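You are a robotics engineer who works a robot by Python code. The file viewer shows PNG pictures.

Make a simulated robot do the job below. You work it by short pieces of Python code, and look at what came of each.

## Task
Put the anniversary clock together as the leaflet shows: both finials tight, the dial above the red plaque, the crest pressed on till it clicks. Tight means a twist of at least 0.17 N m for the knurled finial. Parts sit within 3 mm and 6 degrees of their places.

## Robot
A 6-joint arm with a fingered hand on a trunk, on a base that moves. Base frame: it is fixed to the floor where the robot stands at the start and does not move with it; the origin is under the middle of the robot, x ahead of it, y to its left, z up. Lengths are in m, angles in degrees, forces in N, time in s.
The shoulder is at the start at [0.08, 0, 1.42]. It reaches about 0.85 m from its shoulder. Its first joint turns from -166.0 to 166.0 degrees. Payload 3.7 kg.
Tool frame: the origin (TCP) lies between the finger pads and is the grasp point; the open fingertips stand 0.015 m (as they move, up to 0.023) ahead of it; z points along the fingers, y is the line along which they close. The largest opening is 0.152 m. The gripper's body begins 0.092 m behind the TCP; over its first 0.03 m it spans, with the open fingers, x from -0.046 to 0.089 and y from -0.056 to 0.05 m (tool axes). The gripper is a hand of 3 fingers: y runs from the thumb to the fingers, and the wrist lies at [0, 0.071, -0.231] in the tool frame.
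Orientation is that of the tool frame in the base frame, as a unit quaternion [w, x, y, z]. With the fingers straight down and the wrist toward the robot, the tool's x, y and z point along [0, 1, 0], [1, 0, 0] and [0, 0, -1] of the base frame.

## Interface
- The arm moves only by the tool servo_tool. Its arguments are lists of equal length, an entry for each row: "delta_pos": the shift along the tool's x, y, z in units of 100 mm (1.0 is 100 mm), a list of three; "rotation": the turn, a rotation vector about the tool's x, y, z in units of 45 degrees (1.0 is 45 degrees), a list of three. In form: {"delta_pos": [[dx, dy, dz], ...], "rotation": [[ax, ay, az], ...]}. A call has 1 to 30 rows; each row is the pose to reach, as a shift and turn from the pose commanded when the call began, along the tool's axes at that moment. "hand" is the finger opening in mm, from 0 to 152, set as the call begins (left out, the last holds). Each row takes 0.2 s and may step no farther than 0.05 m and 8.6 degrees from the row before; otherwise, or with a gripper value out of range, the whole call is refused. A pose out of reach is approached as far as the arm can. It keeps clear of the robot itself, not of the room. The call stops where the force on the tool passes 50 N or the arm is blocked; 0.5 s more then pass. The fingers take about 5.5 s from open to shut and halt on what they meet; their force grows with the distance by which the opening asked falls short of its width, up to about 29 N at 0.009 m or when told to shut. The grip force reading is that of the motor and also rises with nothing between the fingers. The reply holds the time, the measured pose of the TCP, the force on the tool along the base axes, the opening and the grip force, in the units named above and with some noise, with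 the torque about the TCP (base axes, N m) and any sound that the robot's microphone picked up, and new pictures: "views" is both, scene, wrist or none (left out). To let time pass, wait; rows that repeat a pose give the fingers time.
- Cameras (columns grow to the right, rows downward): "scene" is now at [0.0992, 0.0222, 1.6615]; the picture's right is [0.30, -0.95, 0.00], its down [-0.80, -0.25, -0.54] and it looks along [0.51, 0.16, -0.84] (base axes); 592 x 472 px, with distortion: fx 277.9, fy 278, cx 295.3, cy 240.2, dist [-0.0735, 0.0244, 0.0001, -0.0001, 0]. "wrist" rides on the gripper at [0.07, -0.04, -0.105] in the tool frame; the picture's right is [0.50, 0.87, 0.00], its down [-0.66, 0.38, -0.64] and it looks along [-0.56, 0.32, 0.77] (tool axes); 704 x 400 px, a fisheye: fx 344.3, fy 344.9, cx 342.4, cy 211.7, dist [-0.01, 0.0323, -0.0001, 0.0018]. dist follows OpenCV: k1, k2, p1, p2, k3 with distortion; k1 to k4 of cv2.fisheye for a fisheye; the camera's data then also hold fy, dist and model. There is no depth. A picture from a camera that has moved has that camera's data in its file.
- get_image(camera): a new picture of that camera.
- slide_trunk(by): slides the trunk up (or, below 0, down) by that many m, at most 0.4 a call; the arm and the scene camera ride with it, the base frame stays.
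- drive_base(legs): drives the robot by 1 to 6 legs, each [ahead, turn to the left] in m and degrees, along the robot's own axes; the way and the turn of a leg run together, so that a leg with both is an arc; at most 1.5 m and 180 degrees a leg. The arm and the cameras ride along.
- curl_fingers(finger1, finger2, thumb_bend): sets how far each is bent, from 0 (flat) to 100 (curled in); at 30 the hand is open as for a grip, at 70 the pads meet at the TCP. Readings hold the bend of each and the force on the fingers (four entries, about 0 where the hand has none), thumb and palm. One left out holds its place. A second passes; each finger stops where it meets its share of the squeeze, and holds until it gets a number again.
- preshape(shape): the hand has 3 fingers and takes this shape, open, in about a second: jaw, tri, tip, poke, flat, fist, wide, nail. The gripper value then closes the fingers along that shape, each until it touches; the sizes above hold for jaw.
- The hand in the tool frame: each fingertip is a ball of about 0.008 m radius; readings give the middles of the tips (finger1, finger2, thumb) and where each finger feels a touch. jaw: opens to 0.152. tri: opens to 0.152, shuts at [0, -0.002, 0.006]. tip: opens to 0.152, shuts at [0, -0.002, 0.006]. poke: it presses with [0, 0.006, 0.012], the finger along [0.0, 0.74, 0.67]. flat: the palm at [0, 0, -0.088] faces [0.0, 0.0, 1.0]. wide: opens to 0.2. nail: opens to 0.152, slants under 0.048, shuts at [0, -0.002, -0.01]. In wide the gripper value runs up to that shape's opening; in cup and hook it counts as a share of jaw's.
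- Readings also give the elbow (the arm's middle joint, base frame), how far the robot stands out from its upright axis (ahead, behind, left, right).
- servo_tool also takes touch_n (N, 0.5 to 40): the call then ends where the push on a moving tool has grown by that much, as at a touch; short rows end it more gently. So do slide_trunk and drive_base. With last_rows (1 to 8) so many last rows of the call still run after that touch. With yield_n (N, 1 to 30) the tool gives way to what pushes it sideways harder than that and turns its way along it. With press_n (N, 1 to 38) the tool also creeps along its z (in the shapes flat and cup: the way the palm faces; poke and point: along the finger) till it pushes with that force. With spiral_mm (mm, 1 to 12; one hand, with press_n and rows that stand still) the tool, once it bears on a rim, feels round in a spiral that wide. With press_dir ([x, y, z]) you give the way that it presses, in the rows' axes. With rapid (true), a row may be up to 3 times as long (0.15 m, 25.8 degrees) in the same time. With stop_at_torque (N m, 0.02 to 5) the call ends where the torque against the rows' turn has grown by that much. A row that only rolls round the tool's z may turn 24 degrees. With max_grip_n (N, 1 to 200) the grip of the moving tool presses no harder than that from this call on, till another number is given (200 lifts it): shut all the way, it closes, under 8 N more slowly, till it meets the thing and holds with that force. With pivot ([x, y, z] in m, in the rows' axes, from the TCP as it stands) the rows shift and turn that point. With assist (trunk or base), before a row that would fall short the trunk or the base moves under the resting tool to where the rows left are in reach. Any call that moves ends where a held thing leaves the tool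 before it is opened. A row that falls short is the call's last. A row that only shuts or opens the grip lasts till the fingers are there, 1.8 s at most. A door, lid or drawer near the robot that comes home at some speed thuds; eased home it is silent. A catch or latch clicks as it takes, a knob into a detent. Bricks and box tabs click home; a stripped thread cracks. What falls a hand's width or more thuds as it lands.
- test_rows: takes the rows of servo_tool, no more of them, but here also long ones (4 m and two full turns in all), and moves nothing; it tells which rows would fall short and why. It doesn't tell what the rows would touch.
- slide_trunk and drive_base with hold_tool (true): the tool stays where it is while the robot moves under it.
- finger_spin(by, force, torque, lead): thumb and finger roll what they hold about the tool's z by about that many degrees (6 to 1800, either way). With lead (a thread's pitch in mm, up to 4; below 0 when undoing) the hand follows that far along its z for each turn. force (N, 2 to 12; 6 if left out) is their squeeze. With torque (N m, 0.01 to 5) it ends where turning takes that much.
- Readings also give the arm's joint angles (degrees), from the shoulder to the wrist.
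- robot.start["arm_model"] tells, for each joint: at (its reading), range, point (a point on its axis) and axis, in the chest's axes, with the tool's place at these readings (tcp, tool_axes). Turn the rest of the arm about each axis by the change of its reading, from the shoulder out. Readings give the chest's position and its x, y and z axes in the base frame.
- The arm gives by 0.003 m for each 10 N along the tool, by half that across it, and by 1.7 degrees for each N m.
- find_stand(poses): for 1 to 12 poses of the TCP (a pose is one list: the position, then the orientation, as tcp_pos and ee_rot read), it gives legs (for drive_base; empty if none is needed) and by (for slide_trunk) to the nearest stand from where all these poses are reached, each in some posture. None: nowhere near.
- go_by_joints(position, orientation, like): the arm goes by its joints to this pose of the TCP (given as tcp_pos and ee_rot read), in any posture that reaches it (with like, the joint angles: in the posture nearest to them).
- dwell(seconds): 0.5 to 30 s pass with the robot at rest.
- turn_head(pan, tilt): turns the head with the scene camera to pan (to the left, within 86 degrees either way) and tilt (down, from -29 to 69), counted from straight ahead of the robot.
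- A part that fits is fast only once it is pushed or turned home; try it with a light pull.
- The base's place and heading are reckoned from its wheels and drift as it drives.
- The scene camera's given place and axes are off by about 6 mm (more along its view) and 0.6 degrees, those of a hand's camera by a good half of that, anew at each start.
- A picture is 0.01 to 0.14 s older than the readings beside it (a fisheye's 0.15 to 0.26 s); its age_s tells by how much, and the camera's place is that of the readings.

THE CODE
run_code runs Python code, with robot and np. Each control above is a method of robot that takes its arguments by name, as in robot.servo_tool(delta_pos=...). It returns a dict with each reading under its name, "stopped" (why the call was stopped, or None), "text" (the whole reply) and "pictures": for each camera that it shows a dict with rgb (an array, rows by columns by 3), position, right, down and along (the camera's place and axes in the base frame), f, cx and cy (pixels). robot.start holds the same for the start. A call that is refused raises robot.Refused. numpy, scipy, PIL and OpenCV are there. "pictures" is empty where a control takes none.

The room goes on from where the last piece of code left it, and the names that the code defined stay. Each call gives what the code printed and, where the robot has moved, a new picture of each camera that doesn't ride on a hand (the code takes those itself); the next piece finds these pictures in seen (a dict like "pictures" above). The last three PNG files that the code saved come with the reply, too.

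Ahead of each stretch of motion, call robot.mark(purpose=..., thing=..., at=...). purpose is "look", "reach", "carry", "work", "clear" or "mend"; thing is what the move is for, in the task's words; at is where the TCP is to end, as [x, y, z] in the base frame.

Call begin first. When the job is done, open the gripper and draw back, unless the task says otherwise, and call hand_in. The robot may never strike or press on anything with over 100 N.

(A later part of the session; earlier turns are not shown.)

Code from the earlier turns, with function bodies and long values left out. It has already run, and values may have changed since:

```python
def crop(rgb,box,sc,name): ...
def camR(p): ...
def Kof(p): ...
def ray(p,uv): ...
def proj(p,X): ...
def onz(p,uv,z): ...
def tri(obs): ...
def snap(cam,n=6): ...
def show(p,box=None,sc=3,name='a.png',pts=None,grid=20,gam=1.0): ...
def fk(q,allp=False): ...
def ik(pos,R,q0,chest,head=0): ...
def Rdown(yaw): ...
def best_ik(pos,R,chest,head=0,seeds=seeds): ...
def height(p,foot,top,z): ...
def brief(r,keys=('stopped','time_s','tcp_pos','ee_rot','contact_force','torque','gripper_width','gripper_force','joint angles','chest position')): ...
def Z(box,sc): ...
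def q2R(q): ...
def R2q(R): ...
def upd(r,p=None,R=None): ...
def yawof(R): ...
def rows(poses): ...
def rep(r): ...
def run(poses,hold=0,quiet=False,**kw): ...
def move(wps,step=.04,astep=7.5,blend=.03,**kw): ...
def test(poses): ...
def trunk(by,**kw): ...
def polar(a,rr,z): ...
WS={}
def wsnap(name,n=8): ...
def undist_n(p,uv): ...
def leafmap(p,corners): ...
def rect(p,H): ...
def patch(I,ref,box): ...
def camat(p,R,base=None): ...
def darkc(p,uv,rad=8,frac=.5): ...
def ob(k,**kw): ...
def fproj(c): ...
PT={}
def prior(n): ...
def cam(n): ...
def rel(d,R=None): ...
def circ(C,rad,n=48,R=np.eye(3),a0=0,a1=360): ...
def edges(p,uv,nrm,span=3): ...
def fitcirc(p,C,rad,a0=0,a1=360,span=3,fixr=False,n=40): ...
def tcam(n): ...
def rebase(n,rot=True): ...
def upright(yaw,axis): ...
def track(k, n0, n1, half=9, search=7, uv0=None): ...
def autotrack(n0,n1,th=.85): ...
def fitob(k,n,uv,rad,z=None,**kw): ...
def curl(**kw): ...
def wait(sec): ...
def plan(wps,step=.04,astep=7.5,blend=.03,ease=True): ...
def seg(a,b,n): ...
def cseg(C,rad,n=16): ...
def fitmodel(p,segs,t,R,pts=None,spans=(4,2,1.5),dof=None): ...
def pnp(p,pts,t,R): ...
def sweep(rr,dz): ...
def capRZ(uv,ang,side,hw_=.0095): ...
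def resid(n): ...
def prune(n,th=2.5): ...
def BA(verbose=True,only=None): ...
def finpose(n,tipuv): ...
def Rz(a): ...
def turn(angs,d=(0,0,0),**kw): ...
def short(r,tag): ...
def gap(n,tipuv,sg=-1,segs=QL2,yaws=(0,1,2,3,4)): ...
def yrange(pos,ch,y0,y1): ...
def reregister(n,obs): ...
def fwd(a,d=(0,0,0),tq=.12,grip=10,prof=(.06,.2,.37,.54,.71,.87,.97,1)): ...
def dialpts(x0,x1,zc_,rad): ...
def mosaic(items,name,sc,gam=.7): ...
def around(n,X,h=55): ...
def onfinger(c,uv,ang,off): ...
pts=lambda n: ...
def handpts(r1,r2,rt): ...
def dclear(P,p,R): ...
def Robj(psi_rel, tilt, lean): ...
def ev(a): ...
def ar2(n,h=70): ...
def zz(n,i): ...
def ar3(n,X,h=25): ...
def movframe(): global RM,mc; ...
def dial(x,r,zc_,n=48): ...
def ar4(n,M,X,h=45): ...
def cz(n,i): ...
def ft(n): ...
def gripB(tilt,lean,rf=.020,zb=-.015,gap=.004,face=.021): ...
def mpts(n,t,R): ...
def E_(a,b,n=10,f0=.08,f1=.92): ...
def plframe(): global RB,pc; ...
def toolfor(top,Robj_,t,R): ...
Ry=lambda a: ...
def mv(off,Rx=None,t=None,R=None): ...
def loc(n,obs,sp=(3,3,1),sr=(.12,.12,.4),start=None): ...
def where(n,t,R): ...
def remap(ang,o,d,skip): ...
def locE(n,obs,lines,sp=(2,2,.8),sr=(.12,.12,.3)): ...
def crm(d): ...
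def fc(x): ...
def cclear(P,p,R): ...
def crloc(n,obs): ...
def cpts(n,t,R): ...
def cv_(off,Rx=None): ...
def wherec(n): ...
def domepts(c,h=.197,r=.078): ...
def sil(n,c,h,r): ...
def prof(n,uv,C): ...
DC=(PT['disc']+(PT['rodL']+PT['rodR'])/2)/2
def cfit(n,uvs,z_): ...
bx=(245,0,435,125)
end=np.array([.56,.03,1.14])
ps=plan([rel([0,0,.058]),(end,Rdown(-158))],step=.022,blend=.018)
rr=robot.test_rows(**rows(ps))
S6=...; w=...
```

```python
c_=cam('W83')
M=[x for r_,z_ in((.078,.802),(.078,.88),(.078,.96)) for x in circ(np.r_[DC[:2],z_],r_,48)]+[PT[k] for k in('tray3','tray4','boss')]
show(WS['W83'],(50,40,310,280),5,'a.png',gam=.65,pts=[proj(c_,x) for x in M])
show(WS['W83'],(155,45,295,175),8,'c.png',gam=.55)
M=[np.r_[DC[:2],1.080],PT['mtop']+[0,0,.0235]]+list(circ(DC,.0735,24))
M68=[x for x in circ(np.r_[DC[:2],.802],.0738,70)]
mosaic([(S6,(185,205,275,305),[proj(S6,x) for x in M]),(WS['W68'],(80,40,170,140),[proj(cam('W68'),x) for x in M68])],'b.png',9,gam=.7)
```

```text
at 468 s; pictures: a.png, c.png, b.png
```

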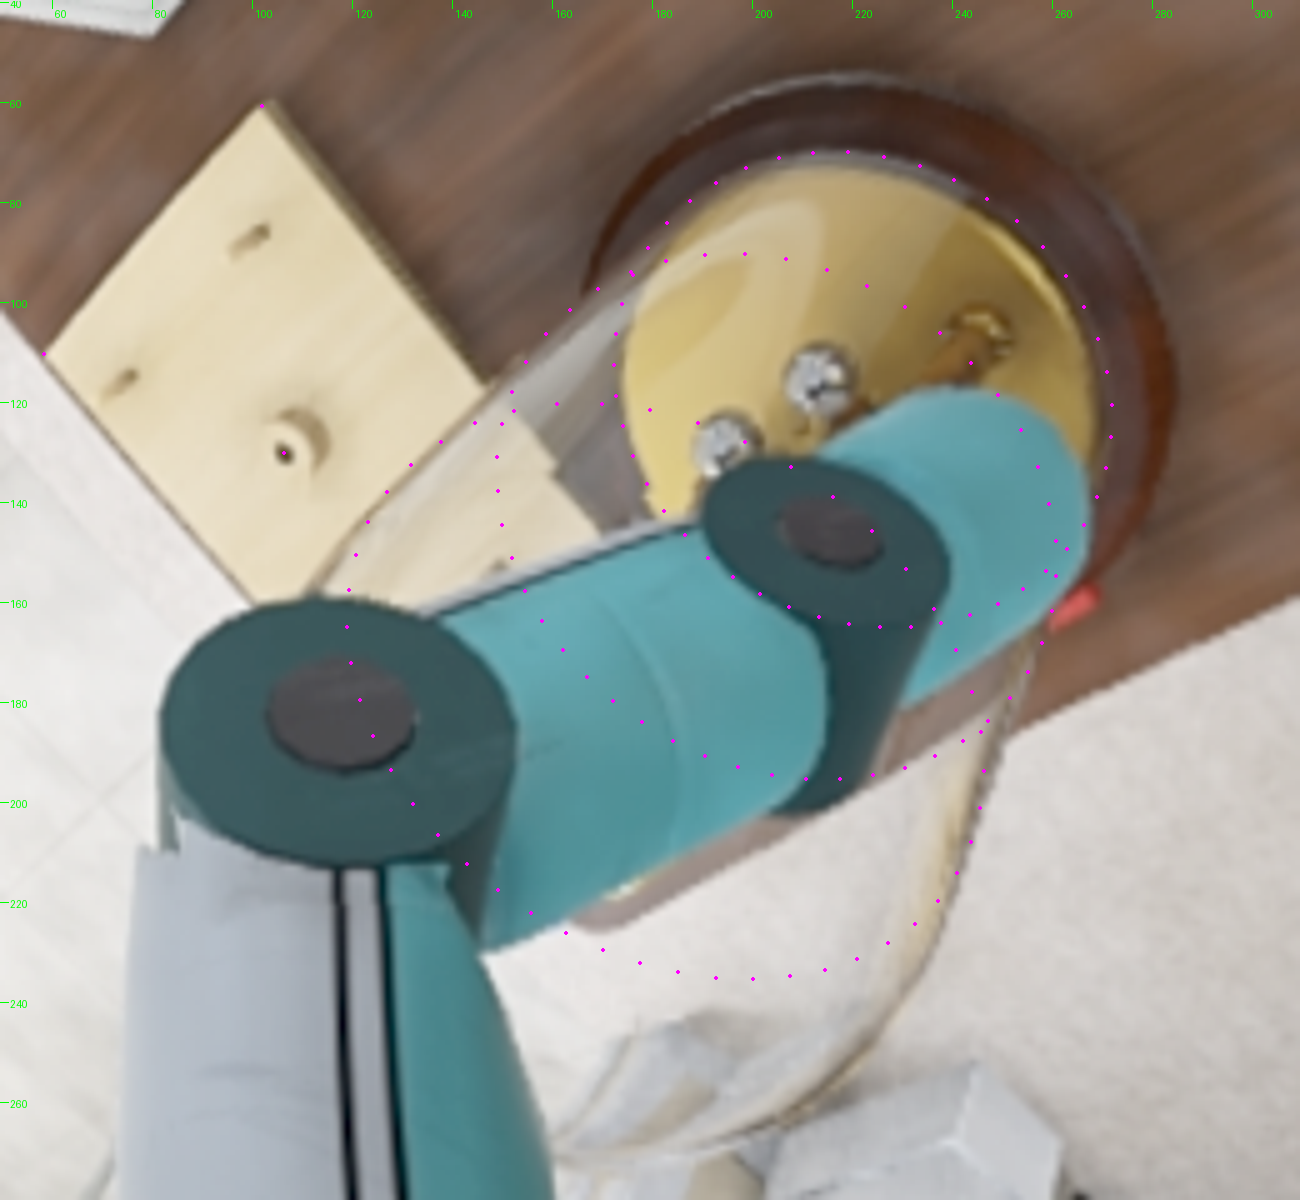

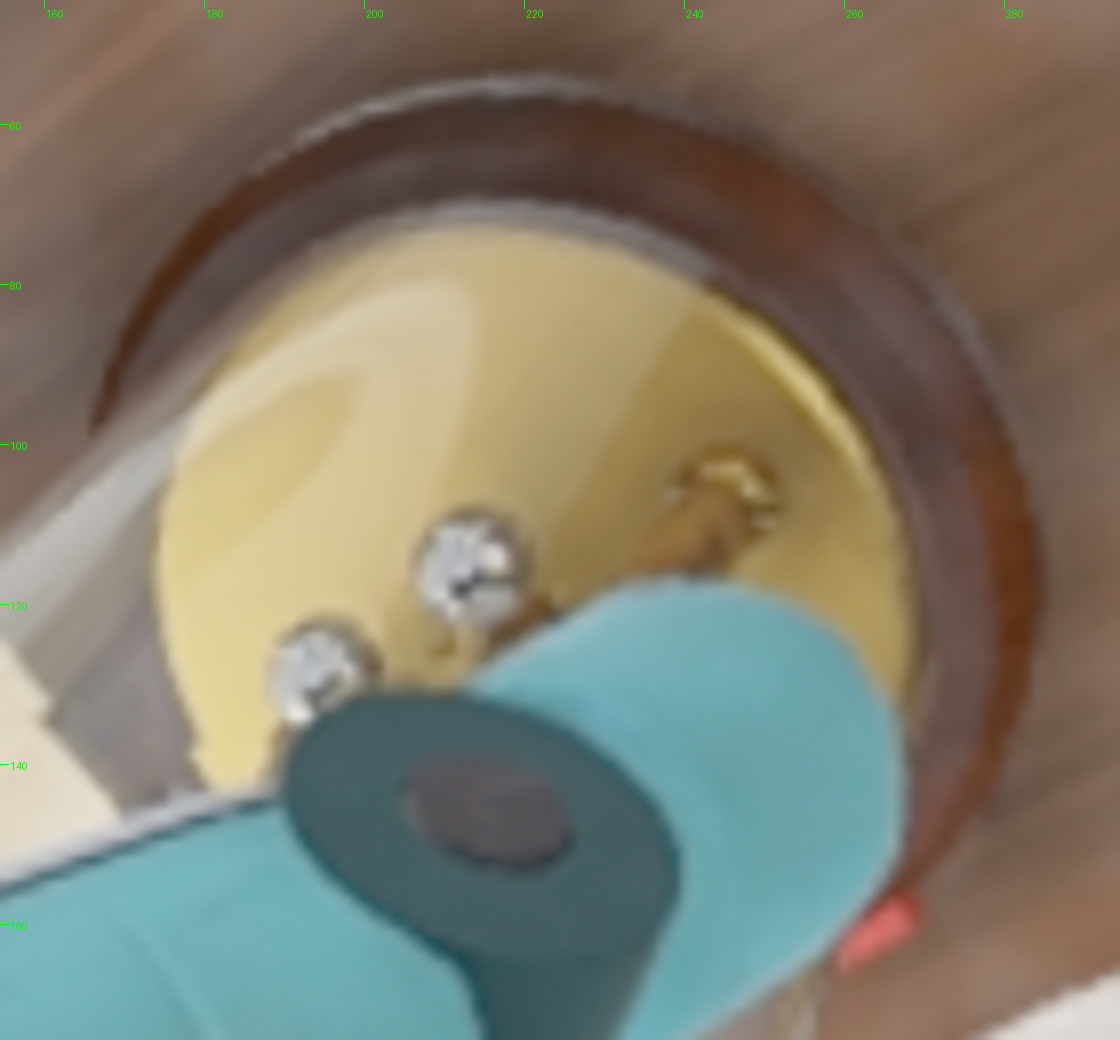

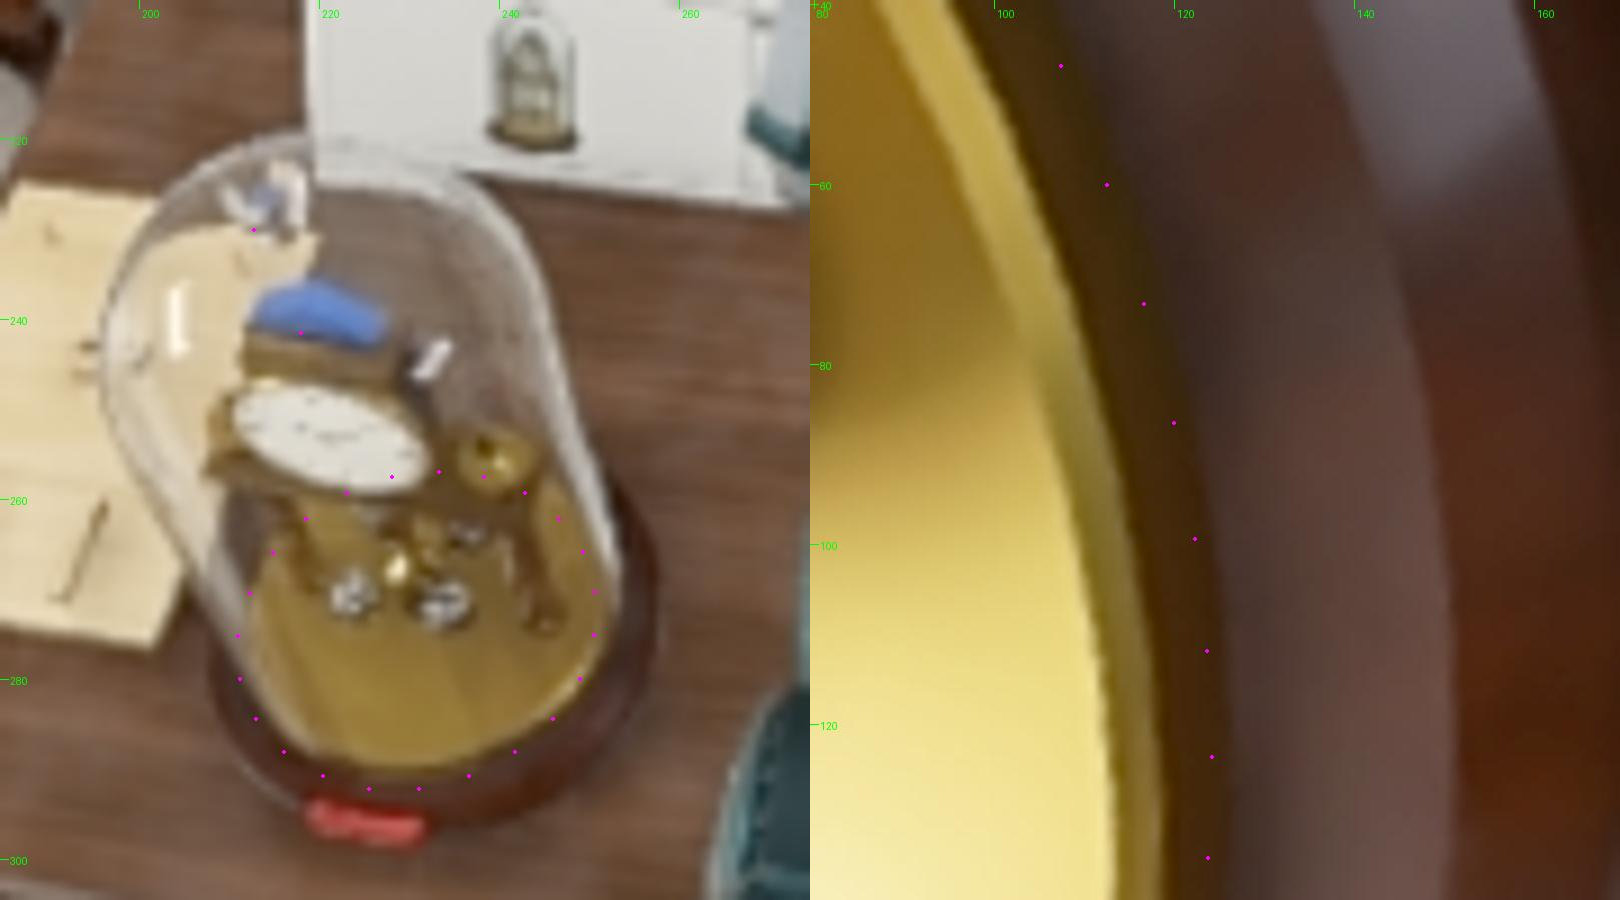

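Request:
hand_in()

```text
Handed in.
```

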